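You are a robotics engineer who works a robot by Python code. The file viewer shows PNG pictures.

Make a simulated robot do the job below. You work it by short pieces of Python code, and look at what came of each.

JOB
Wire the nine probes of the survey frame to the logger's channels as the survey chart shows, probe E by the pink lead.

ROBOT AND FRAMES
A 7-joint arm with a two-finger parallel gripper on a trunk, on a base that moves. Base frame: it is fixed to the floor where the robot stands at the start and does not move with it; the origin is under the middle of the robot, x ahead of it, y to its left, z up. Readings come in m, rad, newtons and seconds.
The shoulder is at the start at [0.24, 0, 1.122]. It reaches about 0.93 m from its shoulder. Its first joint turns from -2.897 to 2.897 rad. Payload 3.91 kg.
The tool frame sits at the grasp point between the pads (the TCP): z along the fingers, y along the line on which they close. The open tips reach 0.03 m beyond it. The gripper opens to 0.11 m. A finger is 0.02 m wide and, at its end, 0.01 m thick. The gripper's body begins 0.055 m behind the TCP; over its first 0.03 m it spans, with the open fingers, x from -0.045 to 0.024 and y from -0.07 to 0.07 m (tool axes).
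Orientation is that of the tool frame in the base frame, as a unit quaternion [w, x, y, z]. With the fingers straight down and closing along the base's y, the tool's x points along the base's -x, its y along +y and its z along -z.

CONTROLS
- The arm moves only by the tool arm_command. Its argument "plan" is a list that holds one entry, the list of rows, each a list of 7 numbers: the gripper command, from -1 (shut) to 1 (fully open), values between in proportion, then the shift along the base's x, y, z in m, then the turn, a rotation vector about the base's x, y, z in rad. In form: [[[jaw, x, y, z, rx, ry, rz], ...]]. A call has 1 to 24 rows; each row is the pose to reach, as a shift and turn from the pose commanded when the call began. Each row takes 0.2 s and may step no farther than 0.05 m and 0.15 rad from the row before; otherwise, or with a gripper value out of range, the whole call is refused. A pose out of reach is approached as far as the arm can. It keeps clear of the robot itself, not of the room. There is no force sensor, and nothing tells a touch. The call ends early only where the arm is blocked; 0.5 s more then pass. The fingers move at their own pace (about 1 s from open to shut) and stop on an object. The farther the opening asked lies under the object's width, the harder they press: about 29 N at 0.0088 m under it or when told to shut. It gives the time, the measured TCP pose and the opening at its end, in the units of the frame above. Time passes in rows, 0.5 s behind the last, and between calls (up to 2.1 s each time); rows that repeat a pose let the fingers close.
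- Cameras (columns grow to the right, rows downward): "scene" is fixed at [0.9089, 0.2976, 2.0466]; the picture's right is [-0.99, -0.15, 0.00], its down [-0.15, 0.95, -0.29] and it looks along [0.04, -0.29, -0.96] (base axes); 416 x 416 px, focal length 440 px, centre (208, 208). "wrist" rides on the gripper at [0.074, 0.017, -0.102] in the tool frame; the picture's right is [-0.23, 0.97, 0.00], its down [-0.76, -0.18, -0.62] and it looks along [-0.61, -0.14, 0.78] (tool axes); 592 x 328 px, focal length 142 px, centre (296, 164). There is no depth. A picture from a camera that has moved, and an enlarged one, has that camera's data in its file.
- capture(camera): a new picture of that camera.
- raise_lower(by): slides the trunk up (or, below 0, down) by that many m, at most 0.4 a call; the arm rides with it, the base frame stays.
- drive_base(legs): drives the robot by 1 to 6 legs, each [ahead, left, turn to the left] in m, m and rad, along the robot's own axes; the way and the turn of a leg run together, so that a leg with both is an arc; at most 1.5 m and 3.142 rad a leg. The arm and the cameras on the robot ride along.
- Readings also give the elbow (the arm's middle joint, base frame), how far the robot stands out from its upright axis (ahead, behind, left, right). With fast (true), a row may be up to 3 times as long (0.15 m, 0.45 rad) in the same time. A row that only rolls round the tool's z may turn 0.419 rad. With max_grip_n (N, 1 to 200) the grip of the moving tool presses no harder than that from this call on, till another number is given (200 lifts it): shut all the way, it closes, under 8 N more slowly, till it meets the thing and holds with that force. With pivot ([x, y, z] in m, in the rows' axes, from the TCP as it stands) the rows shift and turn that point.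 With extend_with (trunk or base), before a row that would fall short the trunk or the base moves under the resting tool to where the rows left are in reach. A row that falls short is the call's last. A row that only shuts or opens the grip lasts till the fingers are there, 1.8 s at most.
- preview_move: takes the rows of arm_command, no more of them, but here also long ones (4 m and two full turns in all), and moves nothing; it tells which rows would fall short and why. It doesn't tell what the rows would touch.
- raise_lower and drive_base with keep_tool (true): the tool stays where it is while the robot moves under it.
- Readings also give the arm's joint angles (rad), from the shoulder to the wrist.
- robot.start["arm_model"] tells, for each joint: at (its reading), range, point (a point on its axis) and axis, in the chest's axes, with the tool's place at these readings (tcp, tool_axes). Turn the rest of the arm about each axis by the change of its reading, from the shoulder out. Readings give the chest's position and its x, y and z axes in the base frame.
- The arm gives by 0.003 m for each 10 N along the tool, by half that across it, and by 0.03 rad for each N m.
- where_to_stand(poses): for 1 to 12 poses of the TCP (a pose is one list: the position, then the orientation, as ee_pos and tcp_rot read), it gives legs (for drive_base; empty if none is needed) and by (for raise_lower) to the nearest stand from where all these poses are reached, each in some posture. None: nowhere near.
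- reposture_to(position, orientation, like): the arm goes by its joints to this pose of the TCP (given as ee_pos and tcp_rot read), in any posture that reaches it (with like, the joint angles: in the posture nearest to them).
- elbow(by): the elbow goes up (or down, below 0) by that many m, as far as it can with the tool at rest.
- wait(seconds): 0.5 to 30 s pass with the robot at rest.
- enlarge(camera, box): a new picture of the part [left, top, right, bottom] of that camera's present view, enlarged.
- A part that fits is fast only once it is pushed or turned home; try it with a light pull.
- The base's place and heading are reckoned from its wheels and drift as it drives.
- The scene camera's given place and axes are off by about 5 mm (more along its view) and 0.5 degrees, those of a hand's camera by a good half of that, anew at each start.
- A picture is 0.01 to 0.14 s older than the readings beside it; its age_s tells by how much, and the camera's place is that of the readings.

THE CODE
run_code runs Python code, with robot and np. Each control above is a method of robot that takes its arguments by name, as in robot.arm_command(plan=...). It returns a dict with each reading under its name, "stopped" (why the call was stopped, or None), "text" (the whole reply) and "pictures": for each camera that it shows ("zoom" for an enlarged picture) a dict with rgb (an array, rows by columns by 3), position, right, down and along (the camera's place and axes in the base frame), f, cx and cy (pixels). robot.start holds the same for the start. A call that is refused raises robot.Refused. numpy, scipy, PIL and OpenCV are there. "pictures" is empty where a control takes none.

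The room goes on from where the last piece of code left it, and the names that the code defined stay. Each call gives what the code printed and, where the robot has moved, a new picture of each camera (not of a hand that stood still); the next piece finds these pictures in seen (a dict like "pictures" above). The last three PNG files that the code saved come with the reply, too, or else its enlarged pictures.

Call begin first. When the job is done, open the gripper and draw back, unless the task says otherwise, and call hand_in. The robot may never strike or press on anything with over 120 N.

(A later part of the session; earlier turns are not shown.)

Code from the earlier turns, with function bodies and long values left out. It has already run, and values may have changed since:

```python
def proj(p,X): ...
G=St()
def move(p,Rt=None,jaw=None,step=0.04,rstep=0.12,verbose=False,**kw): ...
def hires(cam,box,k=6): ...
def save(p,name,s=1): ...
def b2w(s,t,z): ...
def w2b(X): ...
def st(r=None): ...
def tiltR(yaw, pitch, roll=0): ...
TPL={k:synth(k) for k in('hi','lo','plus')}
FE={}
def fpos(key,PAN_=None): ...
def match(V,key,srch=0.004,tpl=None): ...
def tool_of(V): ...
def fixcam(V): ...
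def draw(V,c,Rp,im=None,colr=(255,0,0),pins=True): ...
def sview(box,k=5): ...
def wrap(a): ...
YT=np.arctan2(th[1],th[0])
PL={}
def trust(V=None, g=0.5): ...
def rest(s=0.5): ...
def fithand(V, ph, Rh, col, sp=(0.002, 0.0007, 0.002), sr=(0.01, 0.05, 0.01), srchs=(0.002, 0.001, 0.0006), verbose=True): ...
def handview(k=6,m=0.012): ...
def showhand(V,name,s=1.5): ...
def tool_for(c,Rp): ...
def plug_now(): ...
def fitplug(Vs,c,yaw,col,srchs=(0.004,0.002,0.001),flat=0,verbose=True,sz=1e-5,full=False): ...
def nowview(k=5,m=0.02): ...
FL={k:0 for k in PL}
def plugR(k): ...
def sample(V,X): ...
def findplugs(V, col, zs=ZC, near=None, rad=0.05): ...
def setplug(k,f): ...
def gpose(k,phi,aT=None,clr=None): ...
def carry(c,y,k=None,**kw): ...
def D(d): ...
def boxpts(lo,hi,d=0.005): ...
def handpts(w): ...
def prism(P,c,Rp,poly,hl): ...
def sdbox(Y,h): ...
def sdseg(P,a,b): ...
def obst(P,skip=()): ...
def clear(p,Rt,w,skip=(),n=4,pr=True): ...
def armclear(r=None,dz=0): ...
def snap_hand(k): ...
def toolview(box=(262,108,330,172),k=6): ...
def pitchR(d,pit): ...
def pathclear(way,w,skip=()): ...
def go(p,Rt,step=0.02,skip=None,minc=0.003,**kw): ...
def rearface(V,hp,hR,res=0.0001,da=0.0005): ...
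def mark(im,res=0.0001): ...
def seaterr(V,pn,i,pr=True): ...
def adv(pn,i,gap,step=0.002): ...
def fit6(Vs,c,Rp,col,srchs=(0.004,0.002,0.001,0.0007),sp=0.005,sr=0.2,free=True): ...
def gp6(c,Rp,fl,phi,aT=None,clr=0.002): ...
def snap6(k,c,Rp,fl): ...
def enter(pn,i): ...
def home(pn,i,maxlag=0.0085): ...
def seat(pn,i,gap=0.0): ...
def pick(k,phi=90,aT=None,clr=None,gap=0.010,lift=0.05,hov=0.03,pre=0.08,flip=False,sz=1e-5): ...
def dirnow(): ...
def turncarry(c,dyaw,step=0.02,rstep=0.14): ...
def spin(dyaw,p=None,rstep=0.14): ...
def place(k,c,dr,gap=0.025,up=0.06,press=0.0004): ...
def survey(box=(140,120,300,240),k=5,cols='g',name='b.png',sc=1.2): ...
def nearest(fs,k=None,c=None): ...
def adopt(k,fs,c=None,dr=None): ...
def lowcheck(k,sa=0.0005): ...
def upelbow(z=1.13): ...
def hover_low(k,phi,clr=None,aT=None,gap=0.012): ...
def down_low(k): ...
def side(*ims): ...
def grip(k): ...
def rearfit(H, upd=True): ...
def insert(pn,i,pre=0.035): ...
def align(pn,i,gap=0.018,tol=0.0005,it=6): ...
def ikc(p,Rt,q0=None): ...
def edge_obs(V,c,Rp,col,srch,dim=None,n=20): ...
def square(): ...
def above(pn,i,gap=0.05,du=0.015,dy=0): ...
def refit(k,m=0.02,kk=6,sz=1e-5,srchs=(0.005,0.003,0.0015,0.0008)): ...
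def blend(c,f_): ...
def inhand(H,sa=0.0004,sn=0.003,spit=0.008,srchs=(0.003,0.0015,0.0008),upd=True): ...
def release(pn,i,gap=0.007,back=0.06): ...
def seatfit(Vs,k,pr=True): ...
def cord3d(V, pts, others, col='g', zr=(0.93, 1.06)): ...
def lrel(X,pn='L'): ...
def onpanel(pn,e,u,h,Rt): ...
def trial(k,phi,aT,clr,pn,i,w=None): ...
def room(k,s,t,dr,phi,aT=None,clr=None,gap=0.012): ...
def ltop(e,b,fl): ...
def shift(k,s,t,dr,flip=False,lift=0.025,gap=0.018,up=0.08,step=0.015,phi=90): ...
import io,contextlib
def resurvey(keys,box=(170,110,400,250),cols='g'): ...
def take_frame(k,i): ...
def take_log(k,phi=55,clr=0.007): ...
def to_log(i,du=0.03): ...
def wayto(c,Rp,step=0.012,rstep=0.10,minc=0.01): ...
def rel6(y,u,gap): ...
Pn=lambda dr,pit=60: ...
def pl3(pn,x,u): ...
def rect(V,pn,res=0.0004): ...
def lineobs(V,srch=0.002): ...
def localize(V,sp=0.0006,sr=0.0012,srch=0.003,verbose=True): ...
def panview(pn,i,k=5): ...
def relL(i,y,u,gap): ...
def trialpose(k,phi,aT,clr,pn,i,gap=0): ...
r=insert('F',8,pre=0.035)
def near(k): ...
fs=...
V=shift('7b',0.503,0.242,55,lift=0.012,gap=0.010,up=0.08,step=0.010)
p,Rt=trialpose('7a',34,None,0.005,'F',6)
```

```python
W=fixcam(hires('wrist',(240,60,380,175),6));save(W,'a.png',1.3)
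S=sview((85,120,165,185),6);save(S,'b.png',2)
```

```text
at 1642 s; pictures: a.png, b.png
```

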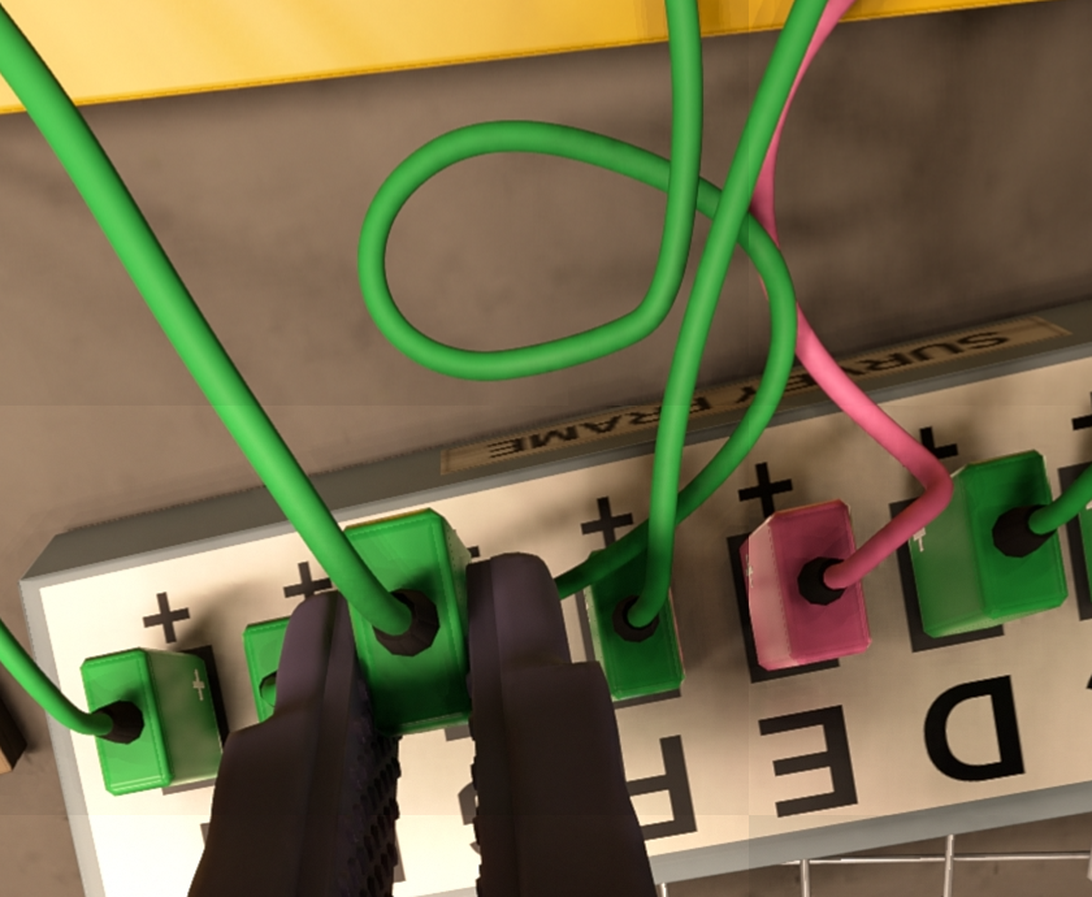

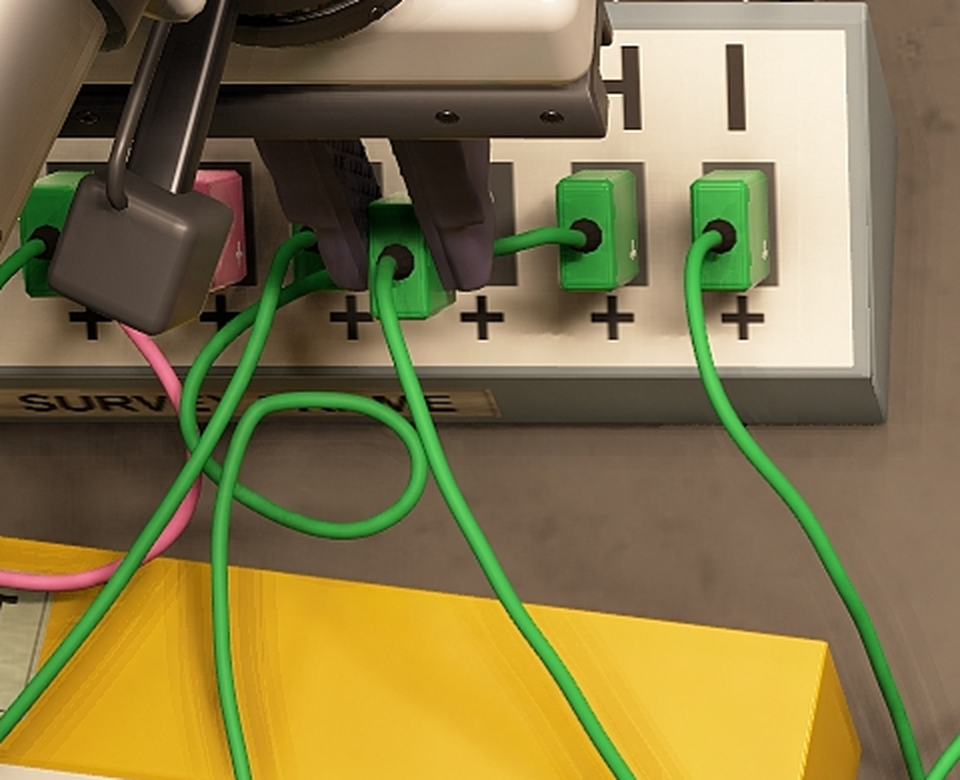

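```python
def relF(i,y,u,gap): c,R_=seat('F',i,gap);return c+R_.apply([0,y,u])
Rs=seat('F',6)[1]
wayto(relF(6,0,0,0.088),Rs,step=0.005);rest()
W=fixcam(hires('wrist',(240,60,380,175),6));save(W,'a.png',1.3)
S=sview((85,120,165,185),6);save(S,'b.png',2)
```

```text
path clear 27.9 ('finger', '5b')
at 1645 s; pictures: scene, wrist, a.png, b.png
```

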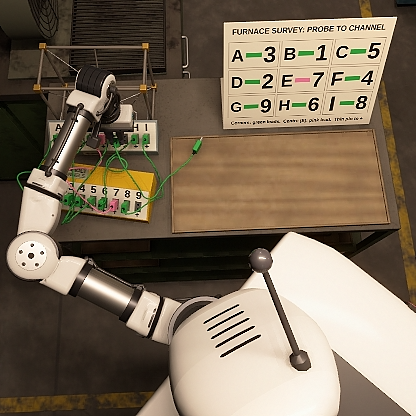

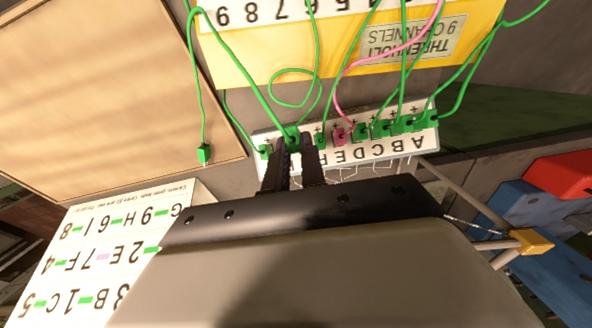

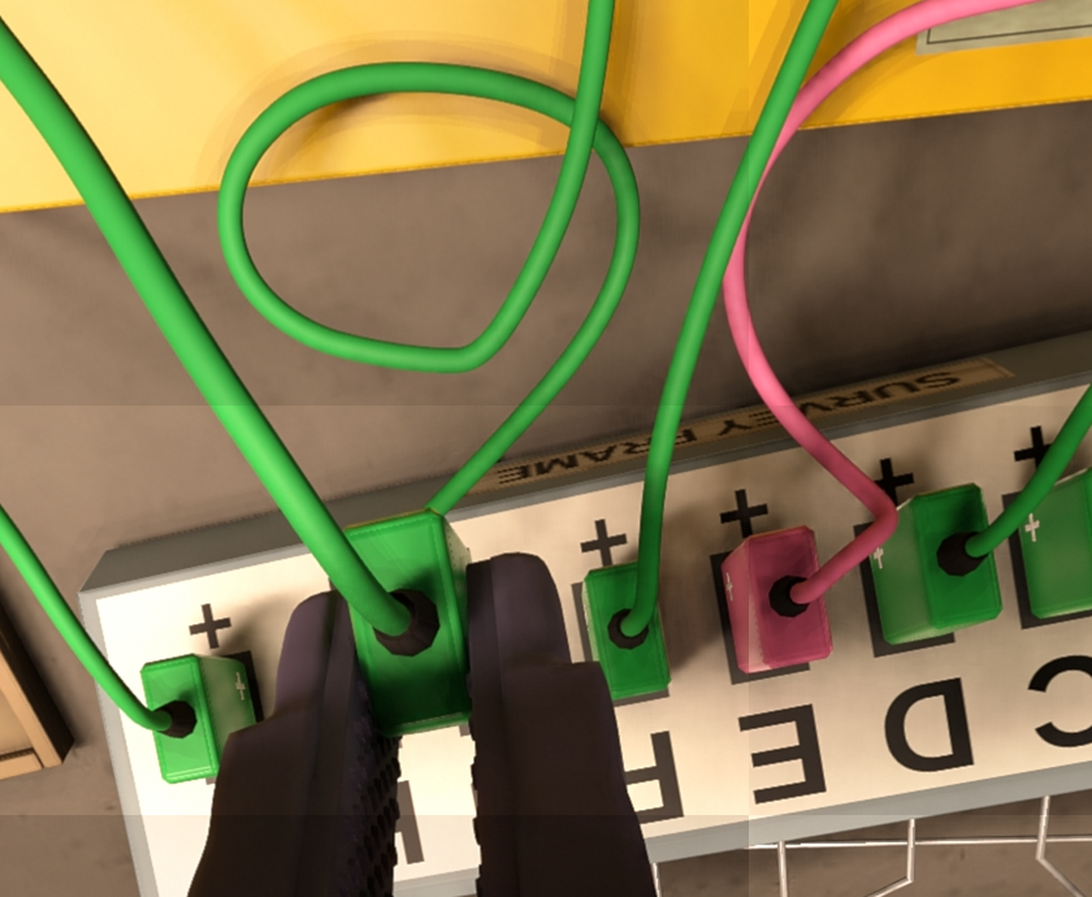

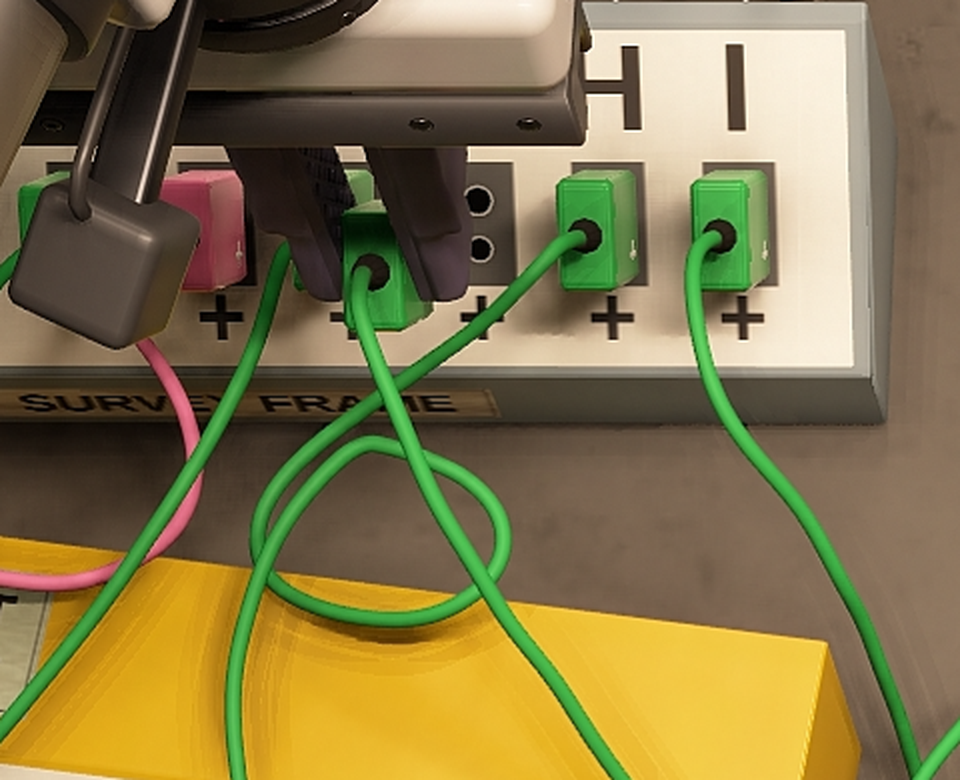

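```python
wayto(relF(6,0,0.012,0.075),Rs,step=0.006)
wayto(relF(6,0,0.010,0.035),Rs,step=0.006,minc=0.003)
wayto(relF(6,0,0.0,0.028),Rs,step=0.004,minc=0.003);rest()
W=fixcam(hires('wrist',(240,60,380,175),6));save(W,'a.png',1.0)
S=sview((85,120,165,185),6);save(S,'b.png',2)
H=toolview();top,bot,im=rearfit(H);save(side(draw(H,G.hp,G.hR),im),'c.png')
```

```text
path clear 39.0 ('body', 'frame')
  path clear 11.7 ('finger', '5b')
  path clear 7.4 ('finger', '5b')
  rear face top 12.20 bottom -12.40
at 1649 s; pictures: scene, wrist, a.png, b.png, c.png
```

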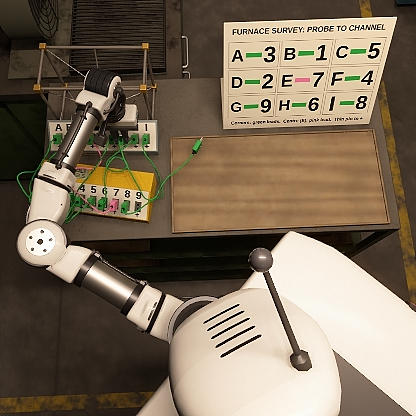

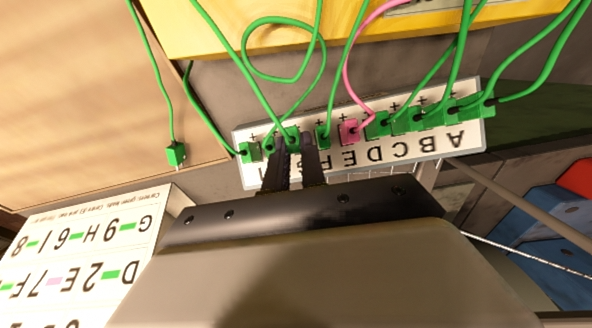

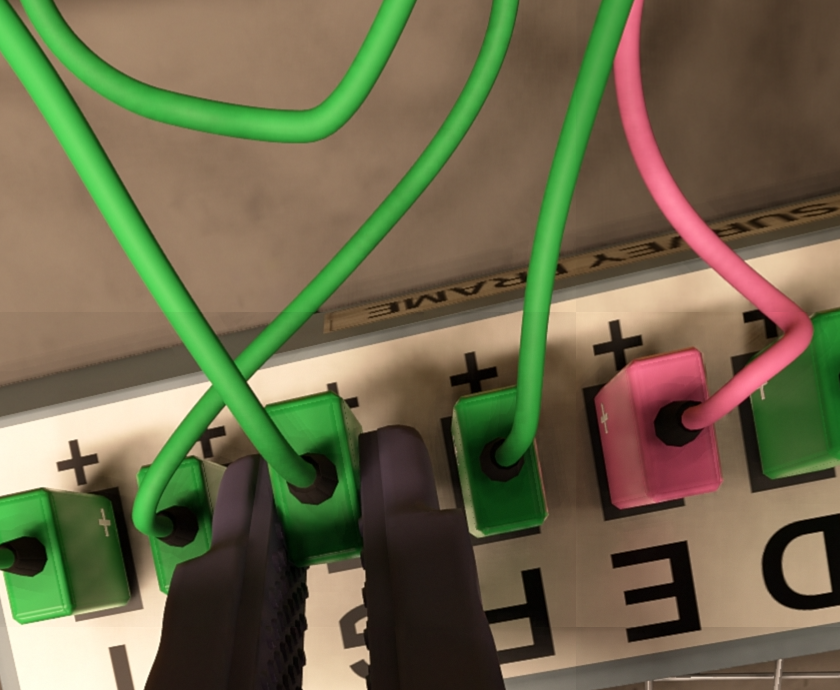

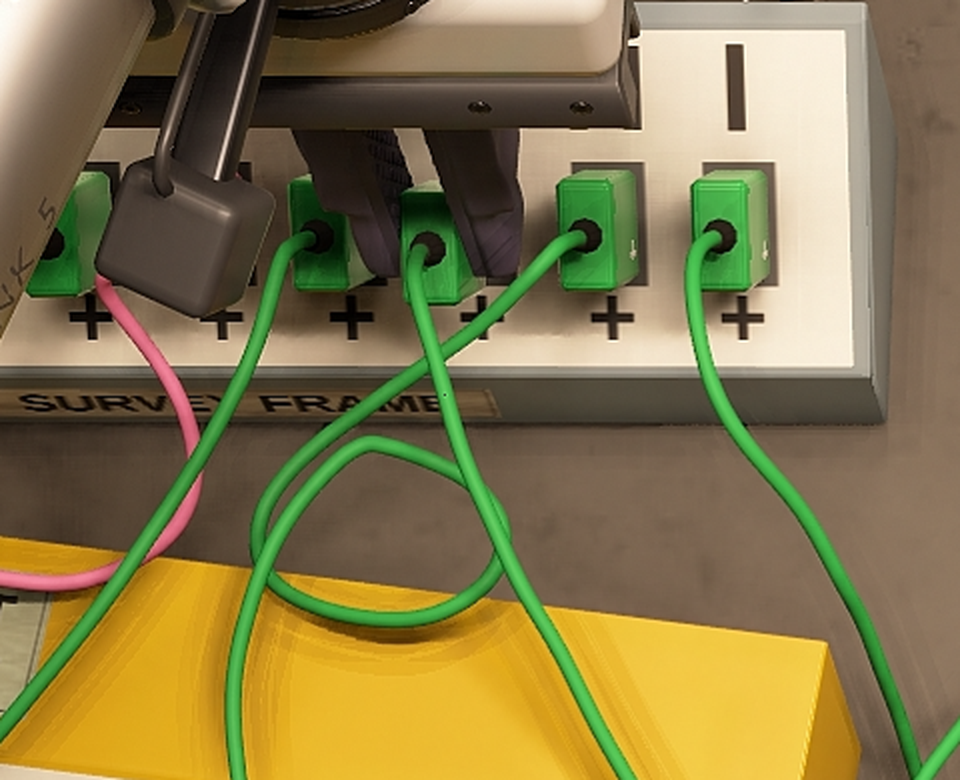

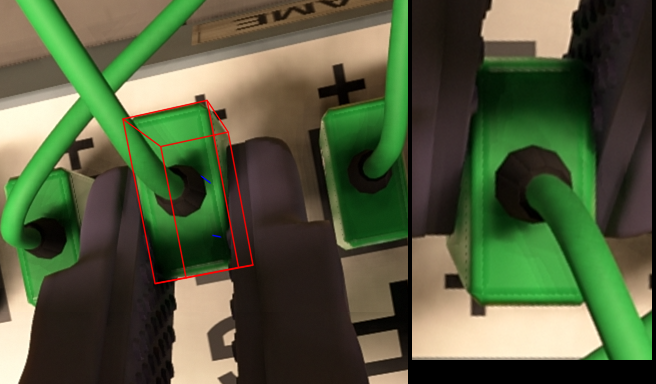

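```python
r=insert('F',6,pre=0.025);print(r)
```

```text
clear [(4.7, 'finger', 'fpanel'), (4.9, 'finger', '5b'), (4.9, 'finger', '6b')]
  path clear 7.4 ('finger', '5b')
  gap 25.05 tip y 0.22 u -0.63 rot [-0.01 -0.22  0.18] true-cmd [-0.12  0.06 -0.82] n 4
Traceback (most recent call last):
  File "code224", line 1, in <module>
    r=insert('F',6,pre=0.025);print(r)
  File "code76", line 5, in insert
    V=align(pn,i);p,Rt=tool_of(V);save(draw(V,p+Rt.apply(G.hp),Rt*G.hR),'c.png')
  File "code77", line 5, in align
    if V['n']<5: raise Short('few features')
                 ^^^^^^^^^^^^^^^^^^^^^^^^^^^
Short: few features
at 1651 s; pictures: scene, wrist, 6119_zoom.png, 6120_zoom.png, 6121_zoom.png
```

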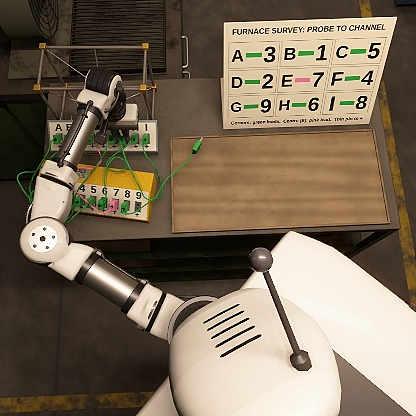

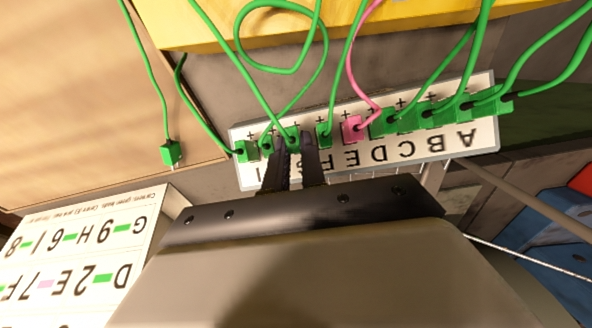

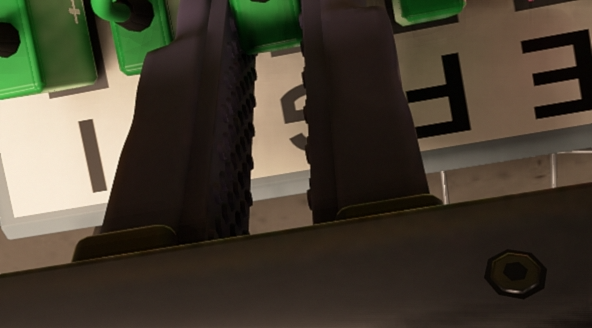

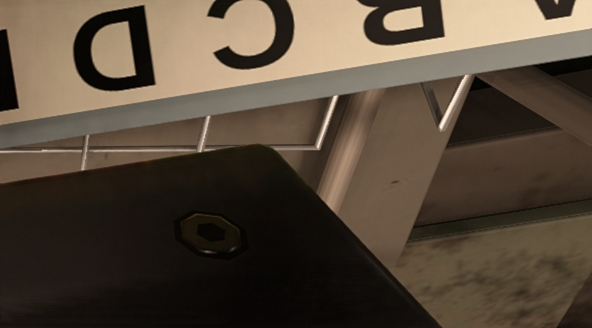

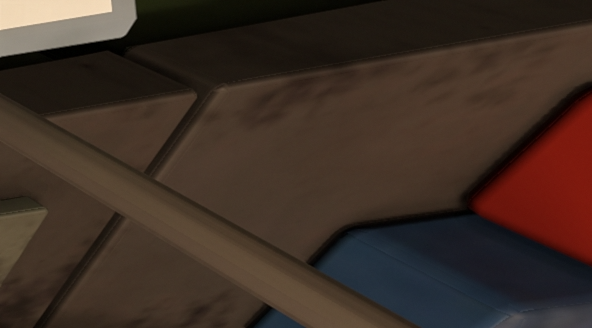

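```python
V=fixcam(hires('wrist',(215,75,510,195),5))
for key in FE:
    if key[0]=='F' and key[2] in('plus','g'):
        m=match(V,key,0.003)
        print(key,None if m is None else (round(m[1],2),np.round(m[0]-proj(V,fpos(key)),1)))
im=rect(V,'F',0.0003)
T=np.hstack([np.clip(TPL[('F',i,'g')],0,255).astype(np.uint8) for i in range(9)])
save(im,'a.png');save(np.dstack([T]*3),'b.png')
```

```text
('F', 0, 'plus') (0.28, array([ 3.4, -0.9]))
('F', 0, 'g') (0.97, array([3. , 0.5]))
('F', 1, 'plus') (0.65, array([ 2.7, -1. ]))
('F', 1, 'g') (0.93, array([2. , 0.6]))
('F', 2, 'plus') (0.75, array([ 1.8, -0.6]))
('F', 2, 'g') (0.97, array([1.3, 0.6]))
('F', 3, 'plus') (0.54, array([0.5, 1.2]))
('F', 3, 'g') (0.98, array([0.6, 0.6]))
('F', 4, 'plus') (0.86, array([ 0.6, -0.5]))
('F', 4, 'g') (0.95, array([0.1, 0.6]))
('F', 5, 'plus') (0.72, array([ 0.3, -0.5]))
('F', 5, 'g') (0.75, array([0.3, 0.6]))
('F', 6, 'plus') (0.58, array([-0.1, -0.5]))
('F', 6, 'g') (0.43, array([-1.4,  0.5]))
('F', 7, 'plus') (0.6, array([-0.9, -0.7]))
('F', 7, 'g') None
('F', 8, 'plus') (0.75, array([-1.2, -0.7]))
('F', 8, 'g') (0.49, array([-2.6, -1.2]))
at 1651 s; pictures: a.png, b.png
```

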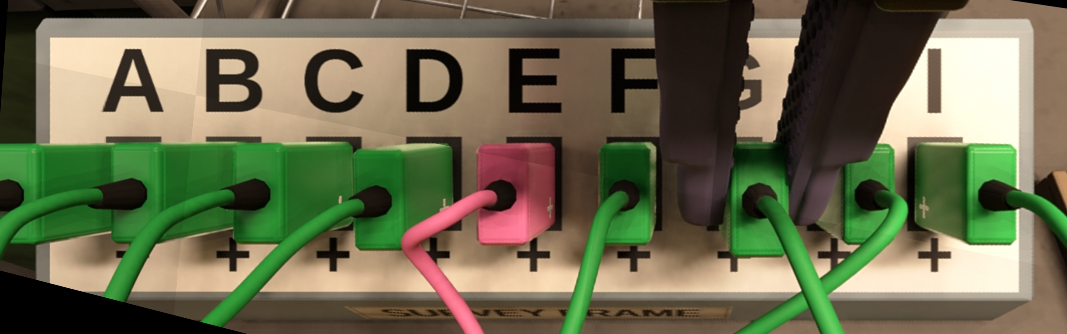

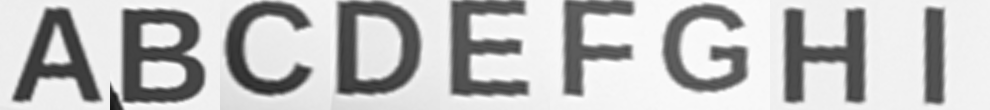

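```python
for i in range(9):
    TPL[('F',i,'h')]=TPL['plus'][23:59].copy();FE[('F',i,'h')]=FE[('F',i,'plus')]+np.array([0,-0.0022])
if TPL[('F',8,'g')].shape[1]==110: TPL[('F',8,'g')]=TPL[('F',8,'g')][:,30:80].copy()
if TPL[('F',5,'g')].shape[1]==110: TPL[('F',5,'g')]=TPL[('F',5,'g')][:,0:60].copy();FE[('F',5,'g')]=FE[('F',5,'g')]+np.array([-0.005,0])
for key in FE:
    if key[0]=='F' and key[2] in('h','g'):
        m=match(V,key,0.003)
        print(key,None if m is None else (round(m[1],2),np.round(m[0]-proj(V,fpos(key)),1)))
V=panview('F',6);print(list(V['det']),V['corr']);seaterr(V,'F',6)
print({k:np.round(m[0]-proj(V,fpos(k)),1) for k,m in V['det'].items()})
p,Rt=tool_of(V);save(draw(V,p+Rt.apply(G.hp),Rt*G.hR),'c.png')
```

```text
('F', 0, 'g') (0.97, array([3. , 0.5]))
('F', 1, 'g') (0.93, array([2. , 0.6]))
('F', 2, 'g') (0.97, array([1.3, 0.6]))
('F', 3, 'g') (0.98, array([0.6, 0.6]))
('F', 4, 'g') (0.95, array([0.1, 0.6]))
('F', 5, 'g') (0.98, array([0. , 0.6]))
('F', 6, 'g') (0.43, array([-1.4,  0.5]))
('F', 7, 'g') None
('F', 8, 'g') (0.89, array([-2.3, -0.3]))
('F', 0, 'h') (0.46, array([ 2.2, -0.8]))
('F', 1, 'h') (0.92, array([ 2.7, -0.9]))
('F', 2, 'h') (0.93, array([ 1.9, -0.7]))
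('F', 3, 'h') (0.73, array([-1.5,  0.6]))
('F', 4, 'h') (0.96, array([ 0.7, -0.6]))
('F', 5, 'h') (0.95, array([ 0.2, -0.6]))
('F', 6, 'h') (0.87, array([-0.2, -0.8]))
('F', 7, 'h') (0.73, array([-0.9, -0.4]))
('F', 8, 'h') (0.97, array([-1.1, -0.6]))
[('F', 1, 'g'), ('F', 2, 'g'), ('F', 3, 'g'), ('F', 4, 'g'), ('F', 5, 'g'), ('F', 1, 'h'), ('F', 2, 'h'), ('F', 4, 'h'), ('F', 5, 'h'), ('F', 8, 'h')] [ 0.0002 -0.0001 -0.0006 -0.0012  0.0009  0.0006]
  gap 18.20 tip y -0.77 u 0.31 rot [-0.25  0.1  -0.19] true-cmd [-0.17 -0.53  0.39] n 10
{('F', 1, 'g'): array([-0.1,  0.1]), ('F', 2, 'g'): array([-0.2,  0.1]), ('F', 3, 'g'): array([-0.2,  0.1]), ('F', 4, 'g'): array([-0.4,  0.2]), ('F', 5, 'g'): array([0. , 0.2]), ('F', 1, 'h'): array([ 0.1, -0.3]), ('F', 2, 'h'): array([ 0.1, -0.2]), ('F', 4, 'h'): array([ 0.2, -0.1]), ('F', 5, 'h'): array([ 0.3, -0.1]), ('F', 8, 'h'): array([ 0.1, -0. ])}
at 1651 s; pictures: c.png
```

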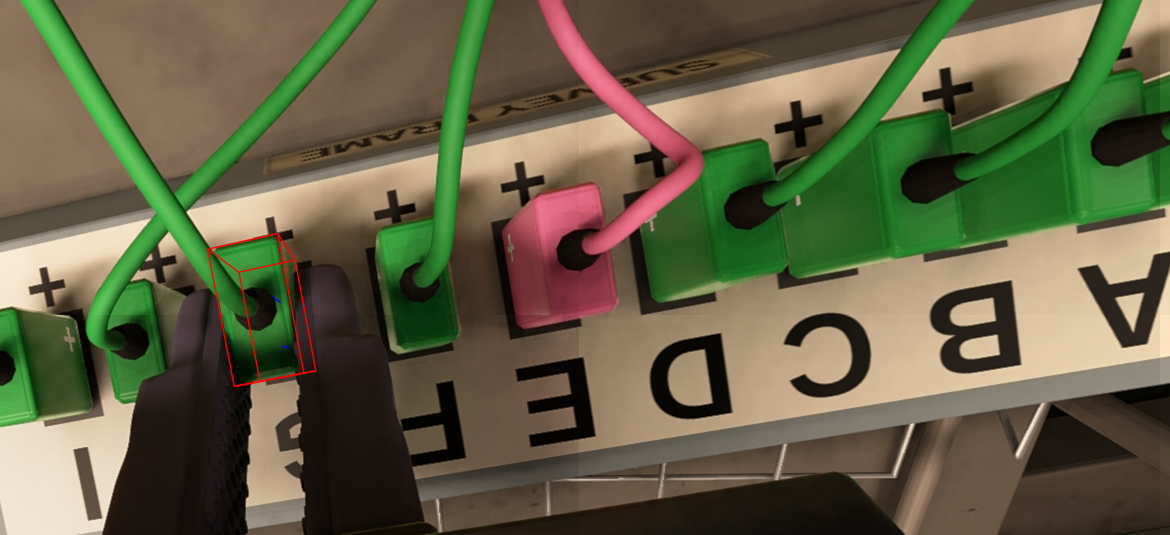

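```python
trust(V,0.7)
V=align('F',6)
if not enter('F',6):
    move(*tool_for(*seat('F',6,0.02)),step=0.004);print('did not enter')
else: print(home('F',6))
save(hires('wrist',(220,70,380,190),5),'a.png')
```

```text
gap 17.99 tip y -0.40 u 0.32 rot [-0.25  0.09 -0.14] true-cmd [ 0.04 -0.2   0.4 ] n 11
  gap 17.88 tip y 0.80 u 0.18 rot [-0.15  0.1   0.1 ] true-cmd [0.15 0.75 0.27] n 11
  gap 17.83 tip y 0.73 u 0.22 rot [-0.    0.05  0.34] true-cmd [0.19 0.43 0.26] n 11
  gap 19.27 tip y -0.42 u -0.15 rot [0.45 0.03 0.04] true-cmd [-1.27 -0.59 -0.12] n 10
 cmd 14.0  gap 14.35 tip y -0.55 u -0.66 rot [ 0.2  -0.03 -0.34] true-cmd [-0.36 -0.31 -0.69] n 11
 cmd 11.5  gap 12.63 tip y -0.22 u -0.25 rot [ 0.19 -0.01 -0.26] true-cmd [-1.13 -0.05 -0.26] n 12
 cmd 9.0  gap 10.31 tip y -0.22 u -0.27 rot [ 0.19  0.06 -0.28] true-cmd [-1.3  -0.03 -0.21] n 13
 cmd 6.0  gap 7.31 tip y -0.20 u -0.24 rot [ 0.16  0.08 -0.41] true-cmd [-1.29  0.11 -0.17] n 11
 cmd 3.0  gap 5.64 tip y -0.21 u -0.23 rot [ 0.11  0.26 -0.41] true-cmd [-2.56  0.12  0.  ] n 12
 cmd 0.0  gap 3.29 tip y -0.22 u -0.26 rot [ 0.15  0.2  -0.25] true-cmd [-3.23 -0.04 -0.09] n 12
 cmd -3.0  gap 0.99 tip y -0.24 u -0.26 rot [ 0.14  0.27 -0.26] true-cmd [-3.9  -0.05 -0.02] n 13
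 cmd -4.5  gap 0.95 tip y -0.24 u -0.26 rot [ 0.15  0.25 -0.2 ] true-cmd [-5.38 -0.11 -0.04] n 13
 cmd 2.5  gap 1.00 tip y -0.25 u -0.24 rot [ 0.14  0.14 -0.26] true-cmd [ 1.5  -0.07 -0.12] n 13
  home at 0.95, holds: True
 cmd -3.0  gap 0.98 tip y -0.24 u -0.25 rot [ 0.14  0.29 -0.3 ] true-cmd [-3.94 -0.03  0.01] n 13
(np.float64(0.000954097327379181), np.True_)
at 1660 s; pictures: scene, wrist, a.png
```

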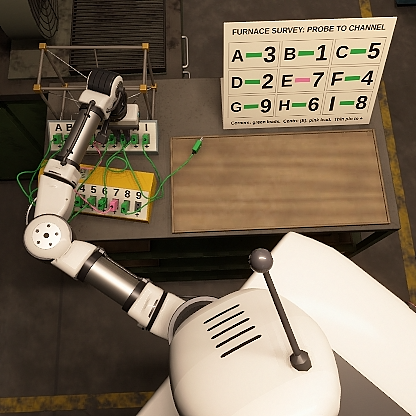

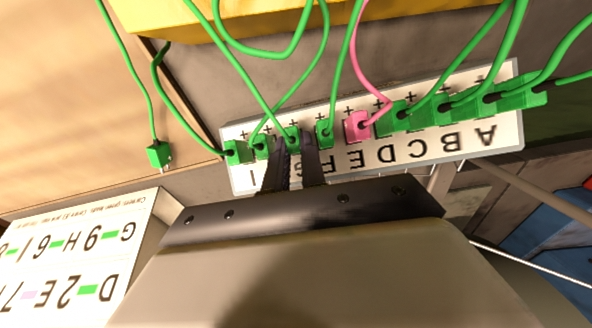

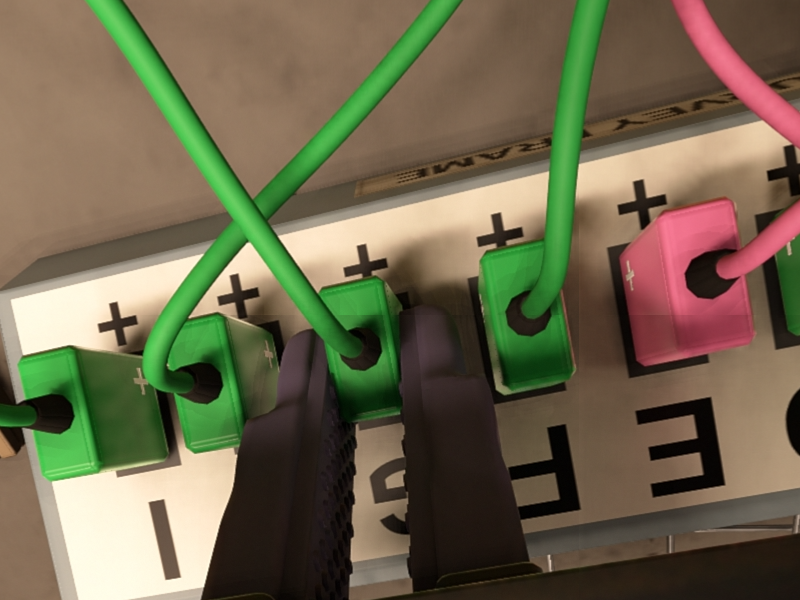

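```python
release('F',6,gap=0.006,back=0.07);rest()
save(hires('wrist',(200,20,400,190),4),'a.png');st()
```

```text
path clear 3.8 ('finger', '5b')
  path clear 12.3 ('finger', '5b')
tcp b [0.7159 0.2453 1.0558] elbow b [ 0.8273 -0.0851  1.2302] q [-0.337, 1.798, 1.51, 1.536, -1.822, -1.705, -0.346] w 0.0192 chest z 1.1454
at 1664 s; pictures: scene, wrist, a.png
```

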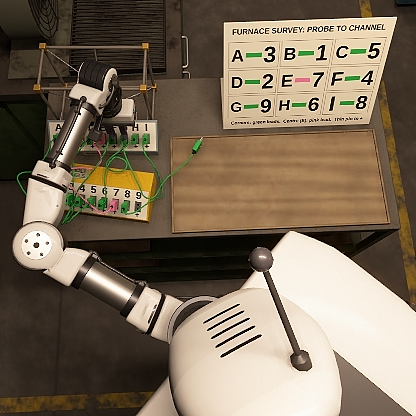

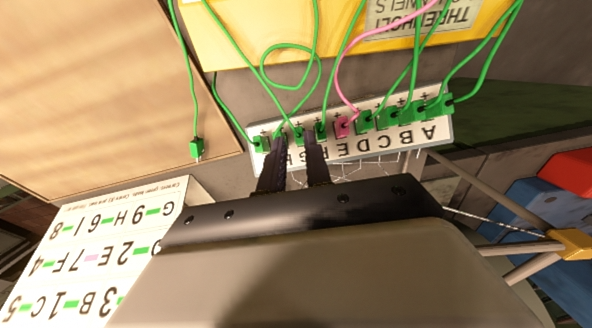

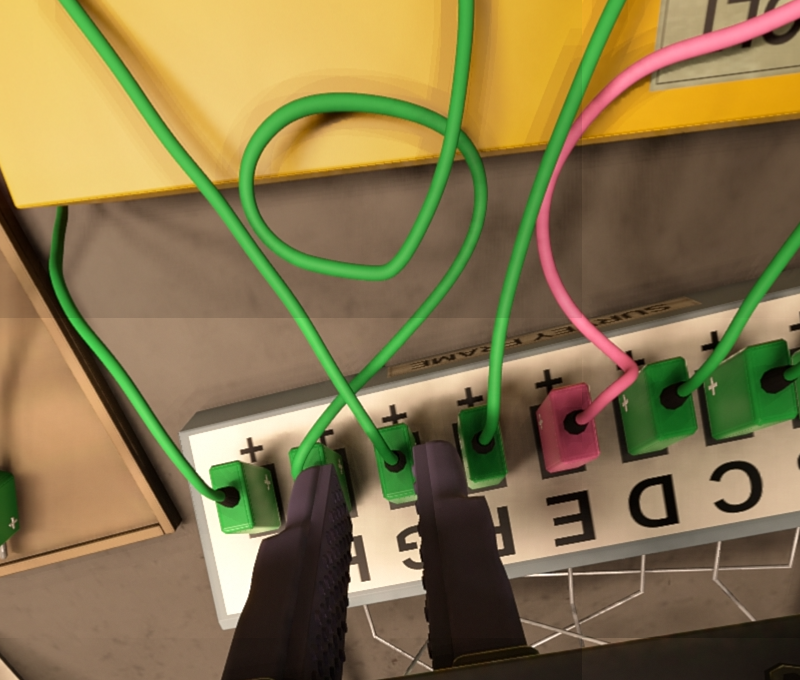

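```python
G.k=None
go(b2w(0.70,0.215,1.085),G.R,step=0.015,skip=())
go(b2w(0.60,0.20,1.085),tiltR(0,10),step=0.02,skip=());rest();trust()
V=panview('F',6,6);print(V['n'])
for k in['7a','6b','9b','5b']: seatfit([V],k)
save(V['im'],'a.png')
go(b2w(0.47,0.20,1.07),tiltR(0,0),step=0.03,skip=());rest();trust()
fs=survey((100,115,240,240),6)
```

```text
path clear 44.1 ('finger', '7a')
  path clear 69.1 ('finger', '9b')
14
7a ('F', 6) gap -0.04 [-0.01 -0.77 -0.06] n 40 sd 0.48
6b ('F', 7) gap -0.34 [-0.   -0.45 -0.05] n 43 sd 0.65
9b ('F', 8) gap -0.70 [ 0.07 -0.17  0.01] n 15 sd 1.11
5b ('F', 5) gap -0.21 [ 0.01 -0.57  0.02] n 39 sd 0.38
  path clear 92.4 ('finger', '9b')
  found [0.5172 0.2491 0.9251] dir -32 flat 0 inl 58 iou 0.85 [ 41. 128.]
  found [0.7776 0.1017 0.9251] dir 177 flat 0 inl 17 iou 0.73 [120.  75.]
  found [0.7193 0.0853 0.9251] dir -21 flat 0 inl 26 iou 0.76 [120. 212.]
at 1669 s; pictures: scene, wrist, a.png, b.png
```

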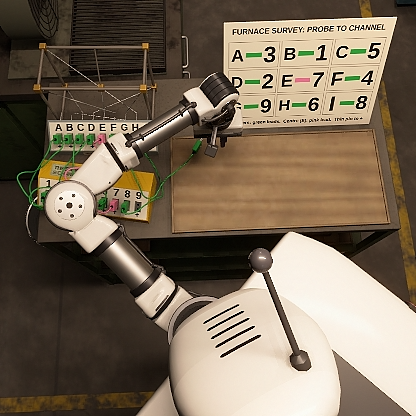

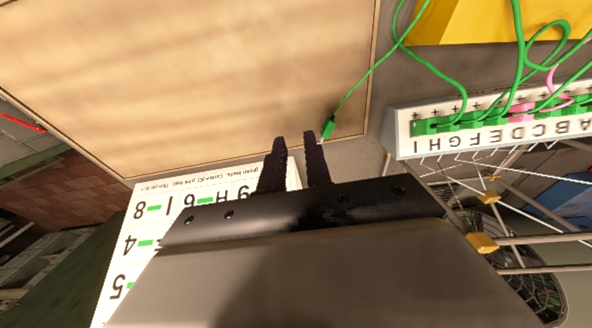

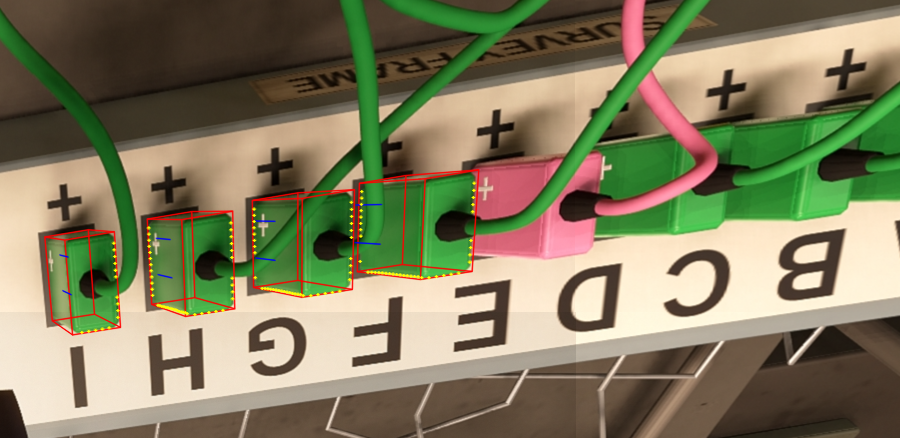

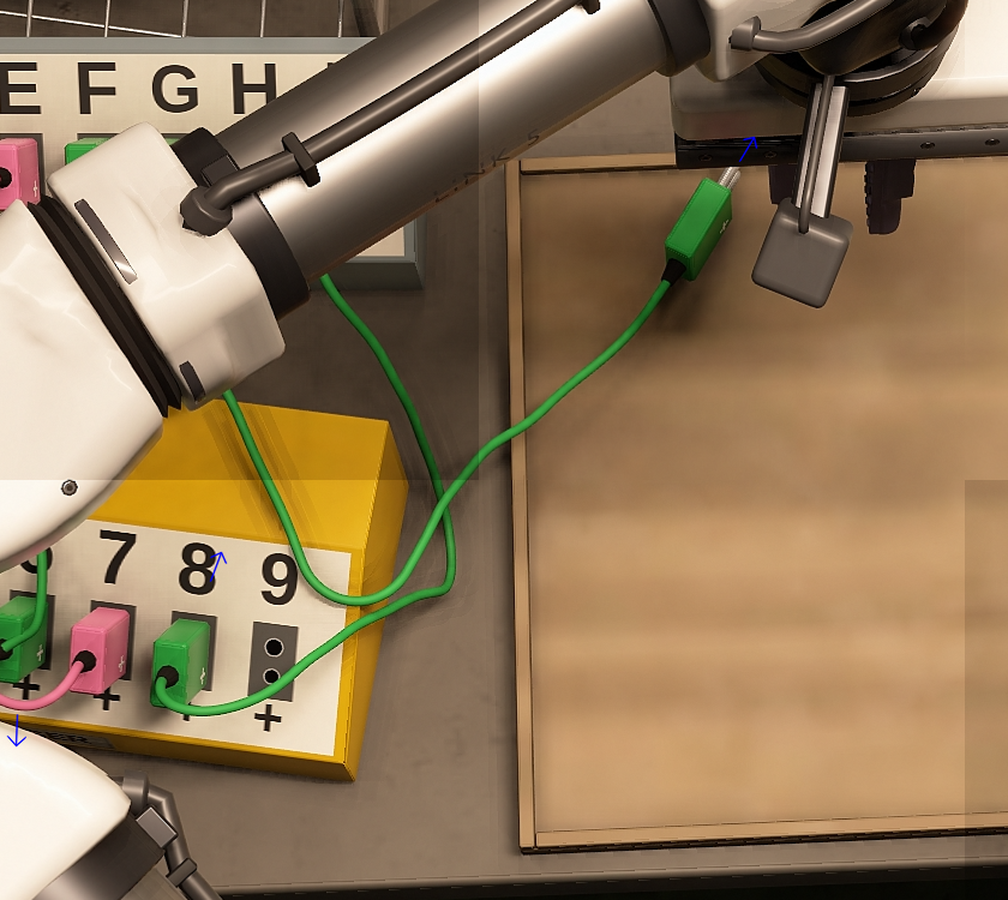

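```python
adopt('7b',fs,c=b2w(0.517,0.249,0.925),dr=-32)
for phi in(50,55,60):
    p,Rt=gpose('7b',phi,None,0.007);print(phi,end='');clear(p,Rt,0.0245,('7b',));ikc(p,Rt)
    p,Rt=trialpose('7b',phi,None,0.007,'L',8);clear(p,Rt,0.0185,('7b',));ikc(p,Rt)
```

```text
7b [0.5172 0.2491 0.9251] -32 0
50  clear [(5.3, 'cam', 'logger'), (7.1, 'finger', 'tray'), (12.8, 'finger', 'bench'), (18.8, 'finger', 'rim')]
   ik [-0.48  1.51  1.64  2.18 -1.2  -0.9  -0.44] 0.0 [ 0.86 -0.13  1.12]
  clear [(4.1, 'finger', '9a'), (4.5, 'finger', 'logger'), (28.6, 'finger', '3b'), (53.4, 'finger', 'bench')]
   ik [-0.56  1.86  1.63  2.04 -1.95 -1.71 -0.45] 0.0 [ 0.85 -0.16  1.24]
55  clear [(7.1, 'finger', 'tray'), (12.8, 'finger', 'bench'), (13.7, 'cam', 'logger'), (18.0, 'finger', 'rim')]
   ik [-0.43  1.56  1.63  2.15 -1.29 -0.96 -0.43] 0.0 [ 0.85 -0.11  1.14]
  clear [(4.1, 'finger', '9a'), (4.5, 'finger', 'logger'), (28.8, 'finger', '3b'), (49.8, 'body', 'logger')]
   ik [-0.5   1.86  1.67  1.99 -1.99 -1.77 -0.45] 0.0 [ 0.85 -0.14  1.24]
60  clear [(7.1, 'finger', 'tray'), (12.8, 'finger', 'bench'), (16.8, 'finger', 'rim'), (24.9, 'cam', 'logger')]
   ik [-0.38  1.6   1.63  2.11 -1.36 -1.02 -0.42] 0.0 [ 0.84 -0.09  1.15]
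  clear [(4.1, 'finger', '9a'), (4.6, 'finger', 'logger'), (28.9, 'finger', '3b'), (42.8, 'body', 'logger')]
   ik [-0.45  1.86  1.7   1.94 -2.02 -1.82 -0.44] 0.0 [ 0.84 -0.12  1.24]
at 1669 s; pictures: none, as the robot has not moved
```

```python
take_log('7b',57,0.007);st()
save(sview((100,115,240,240),6),'c.png')
```

```text
clear [(7.1, 'finger', 'tray'), (12.8, 'finger', 'bench'), (17.5, 'finger', 'rim'), (18.4, 'cam', 'logger')]
  path clear 72.4 ('finger', '7b')
  arm clear [(66, '9a'), (69, '3b'), (76, '6a')] elbow [ 0.8474 -0.106   1.1739]
  path clear 37.1 ('finger', 'tray')
in hand: d mm [-1.13 -0.84 -0.07] deg [-0.04 -0.01 -0.05] n 36 inl 35
  arm clear [(76, '9a'), (79, '3b'), (87, '6a')] elbow [ 0.8458 -0.1042  1.1425]
  path clear 17.1 ('finger', 'tray')
in hand: d mm [0.76 1.37 0.13] deg [-0.    0.02 -0.28] n 36 inl 36
  path clear 7.1 ('finger', 'tray')
in hand: d mm [-0.05 -0.45 -0.16] deg [0.01 0.02 0.18] n 36 inl 35
  width 0.0119
  in hand: a 0.08 up 0.37 pitch -0.04 deg, edge bias 0.45 32
tcp b [0.5245 0.2377 1.    ] elbow b [ 0.8455 -0.1063  1.1526] q [-0.417, 1.555, 1.513, 2.135, -1.377, -1.091, -0.391] w 0.0119 chest z 1.1562
at 1680 s; pictures: scene, wrist, a.png, b.png, c.png
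```

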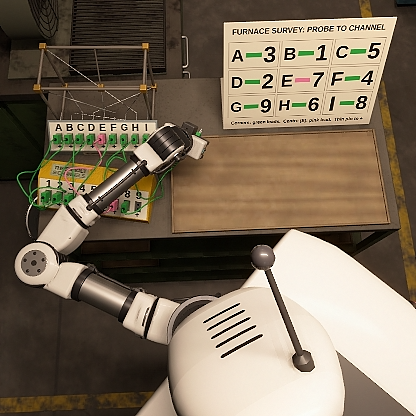

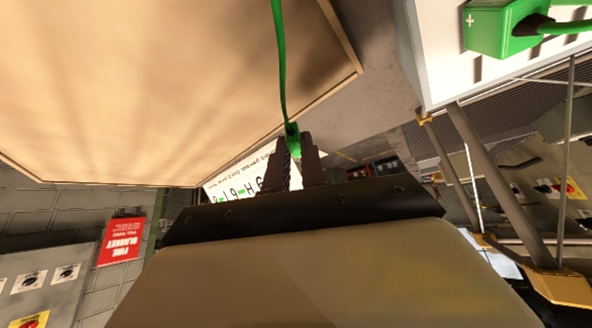

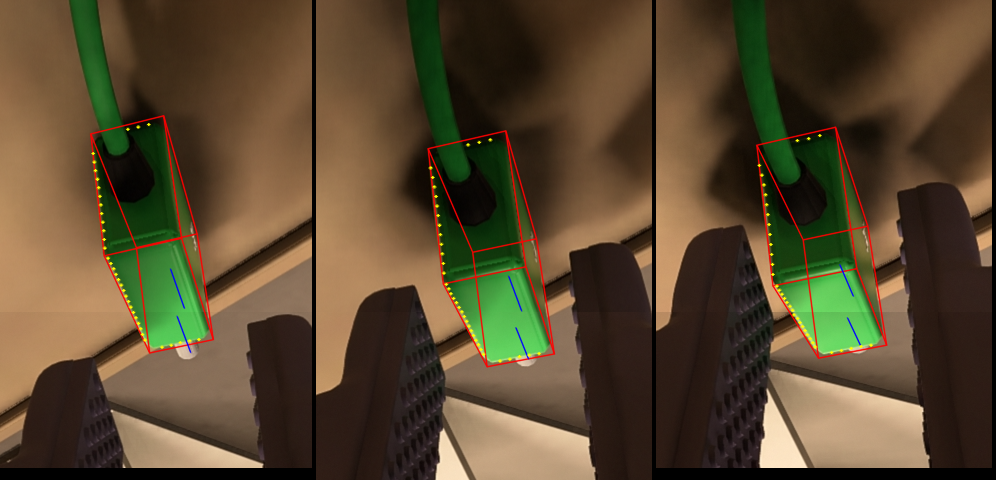

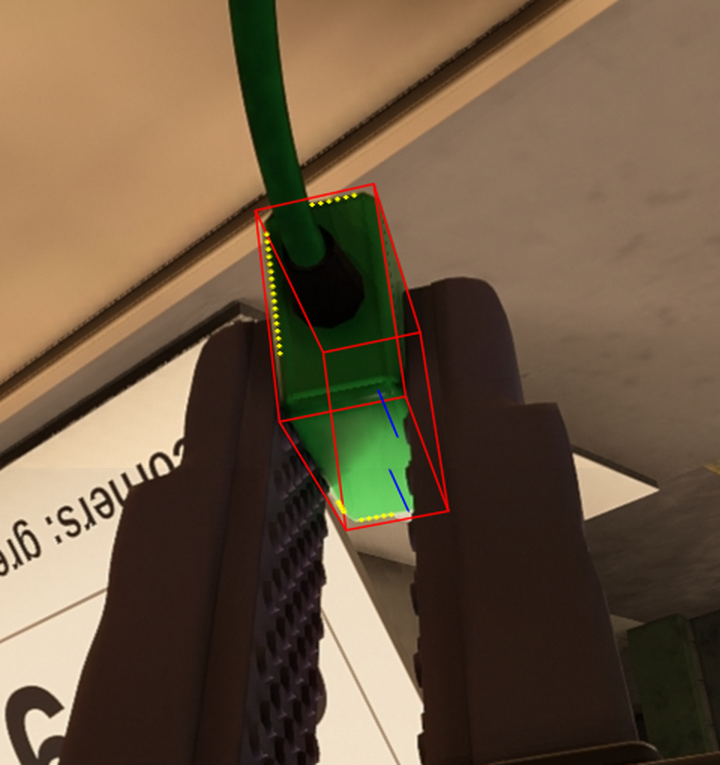

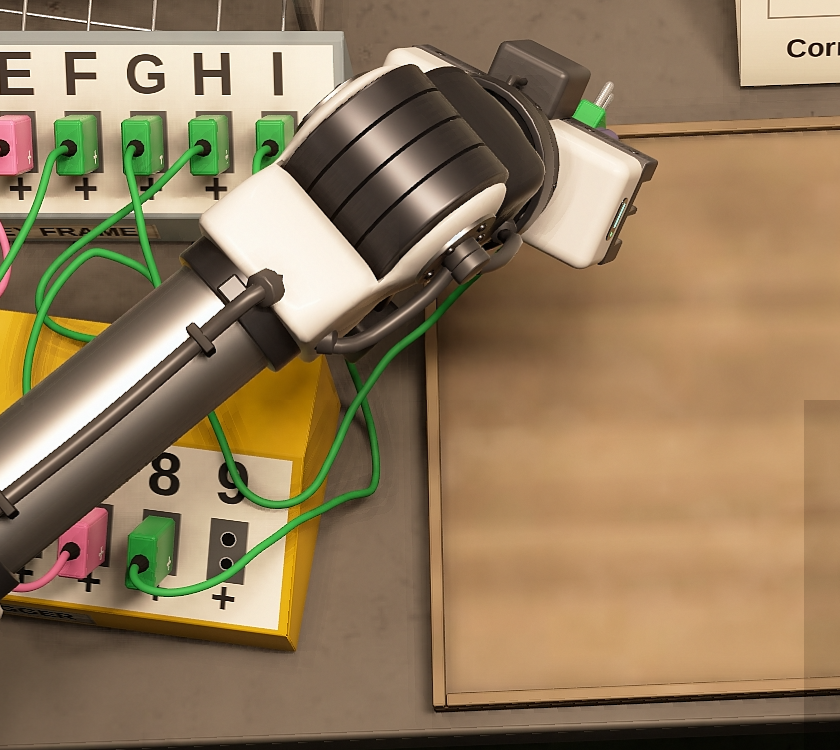

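```python
Rs=seat('L',8)[1];a=Rs.apply([1,0,0]);print('seat dir',np.degrees(wrap(np.arctan2(a[1],a[0])-YT)))
wayto(b2w(0.49,0.18,1.0),Pn(-20,35),step=0.01)
wayto(b2w(0.48,0.09,1.0),Pn(-5,60),step=0.01);rest();st()
save(sview((90,115,250,250),5),'c.png')
```

```text
seat dir -11.100464301139267
  path clear 60.0 ('finger', 'tray')
  path clear 79.9 ('finger', 'tray')
tcp b [0.4789 0.1033 1.0254] elbow b [ 0.769  -0.0102  1.2365] q [-0.065, 1.796, 1.587, 1.946, -2.168, -1.744, -0.991] w 0.0119 chest z 1.1553
at 1685 s; pictures: scene, wrist, c.png
```

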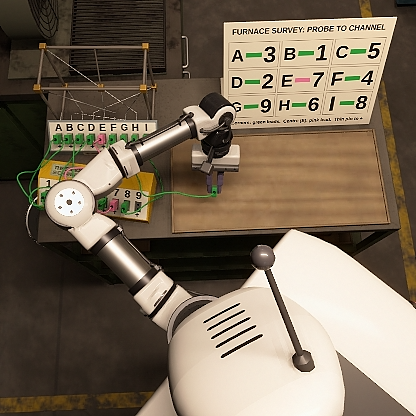

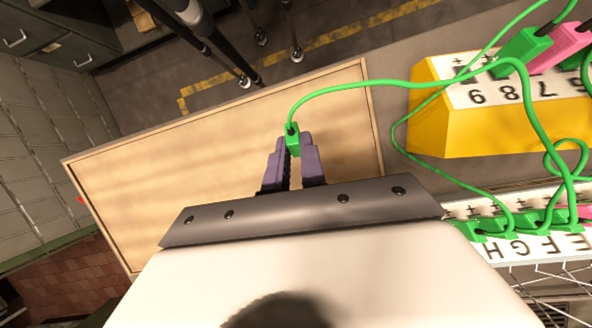

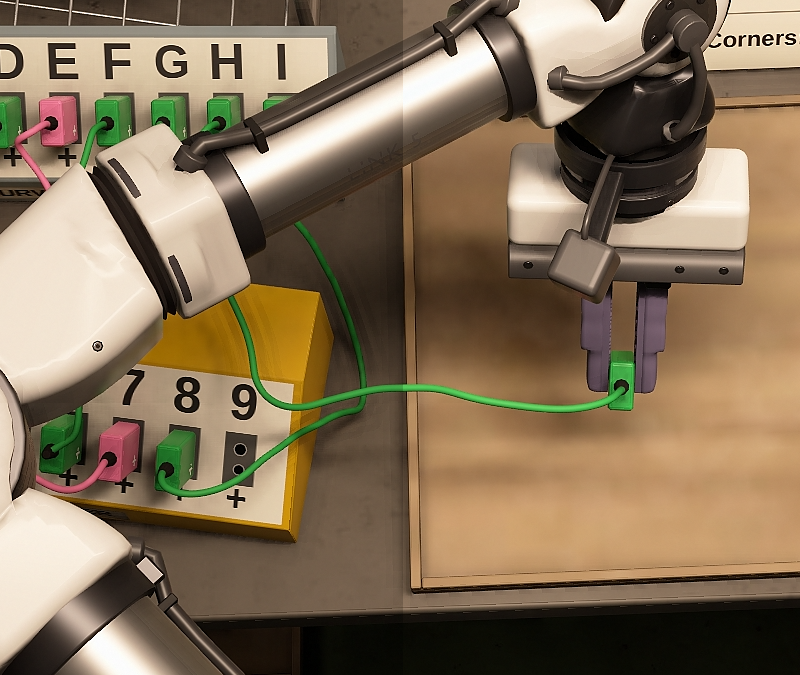

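```python
wayto(b2w(0.50,0.03,1.02),Pn(-5,60),step=0.01)
wayto(b2w(0.58,0.02,1.04),Pn(-11,60),step=0.008);rest();st()
save(sview((90,115,250,250),5),'c.png')
```

```text
path clear 82.7 ('finger', 'tray')
  path clear 101.1 ('finger', 'rim')
tcp b [0.5776 0.034  1.065 ] elbow b [ 0.8295 -0.1124  1.2732] q [-0.419, 1.89, 1.471, 2.168, -2.217, -1.822, -0.778] w 0.0119 chest z 1.1549
at 1690 s; pictures: scene, wrist, c.png
```

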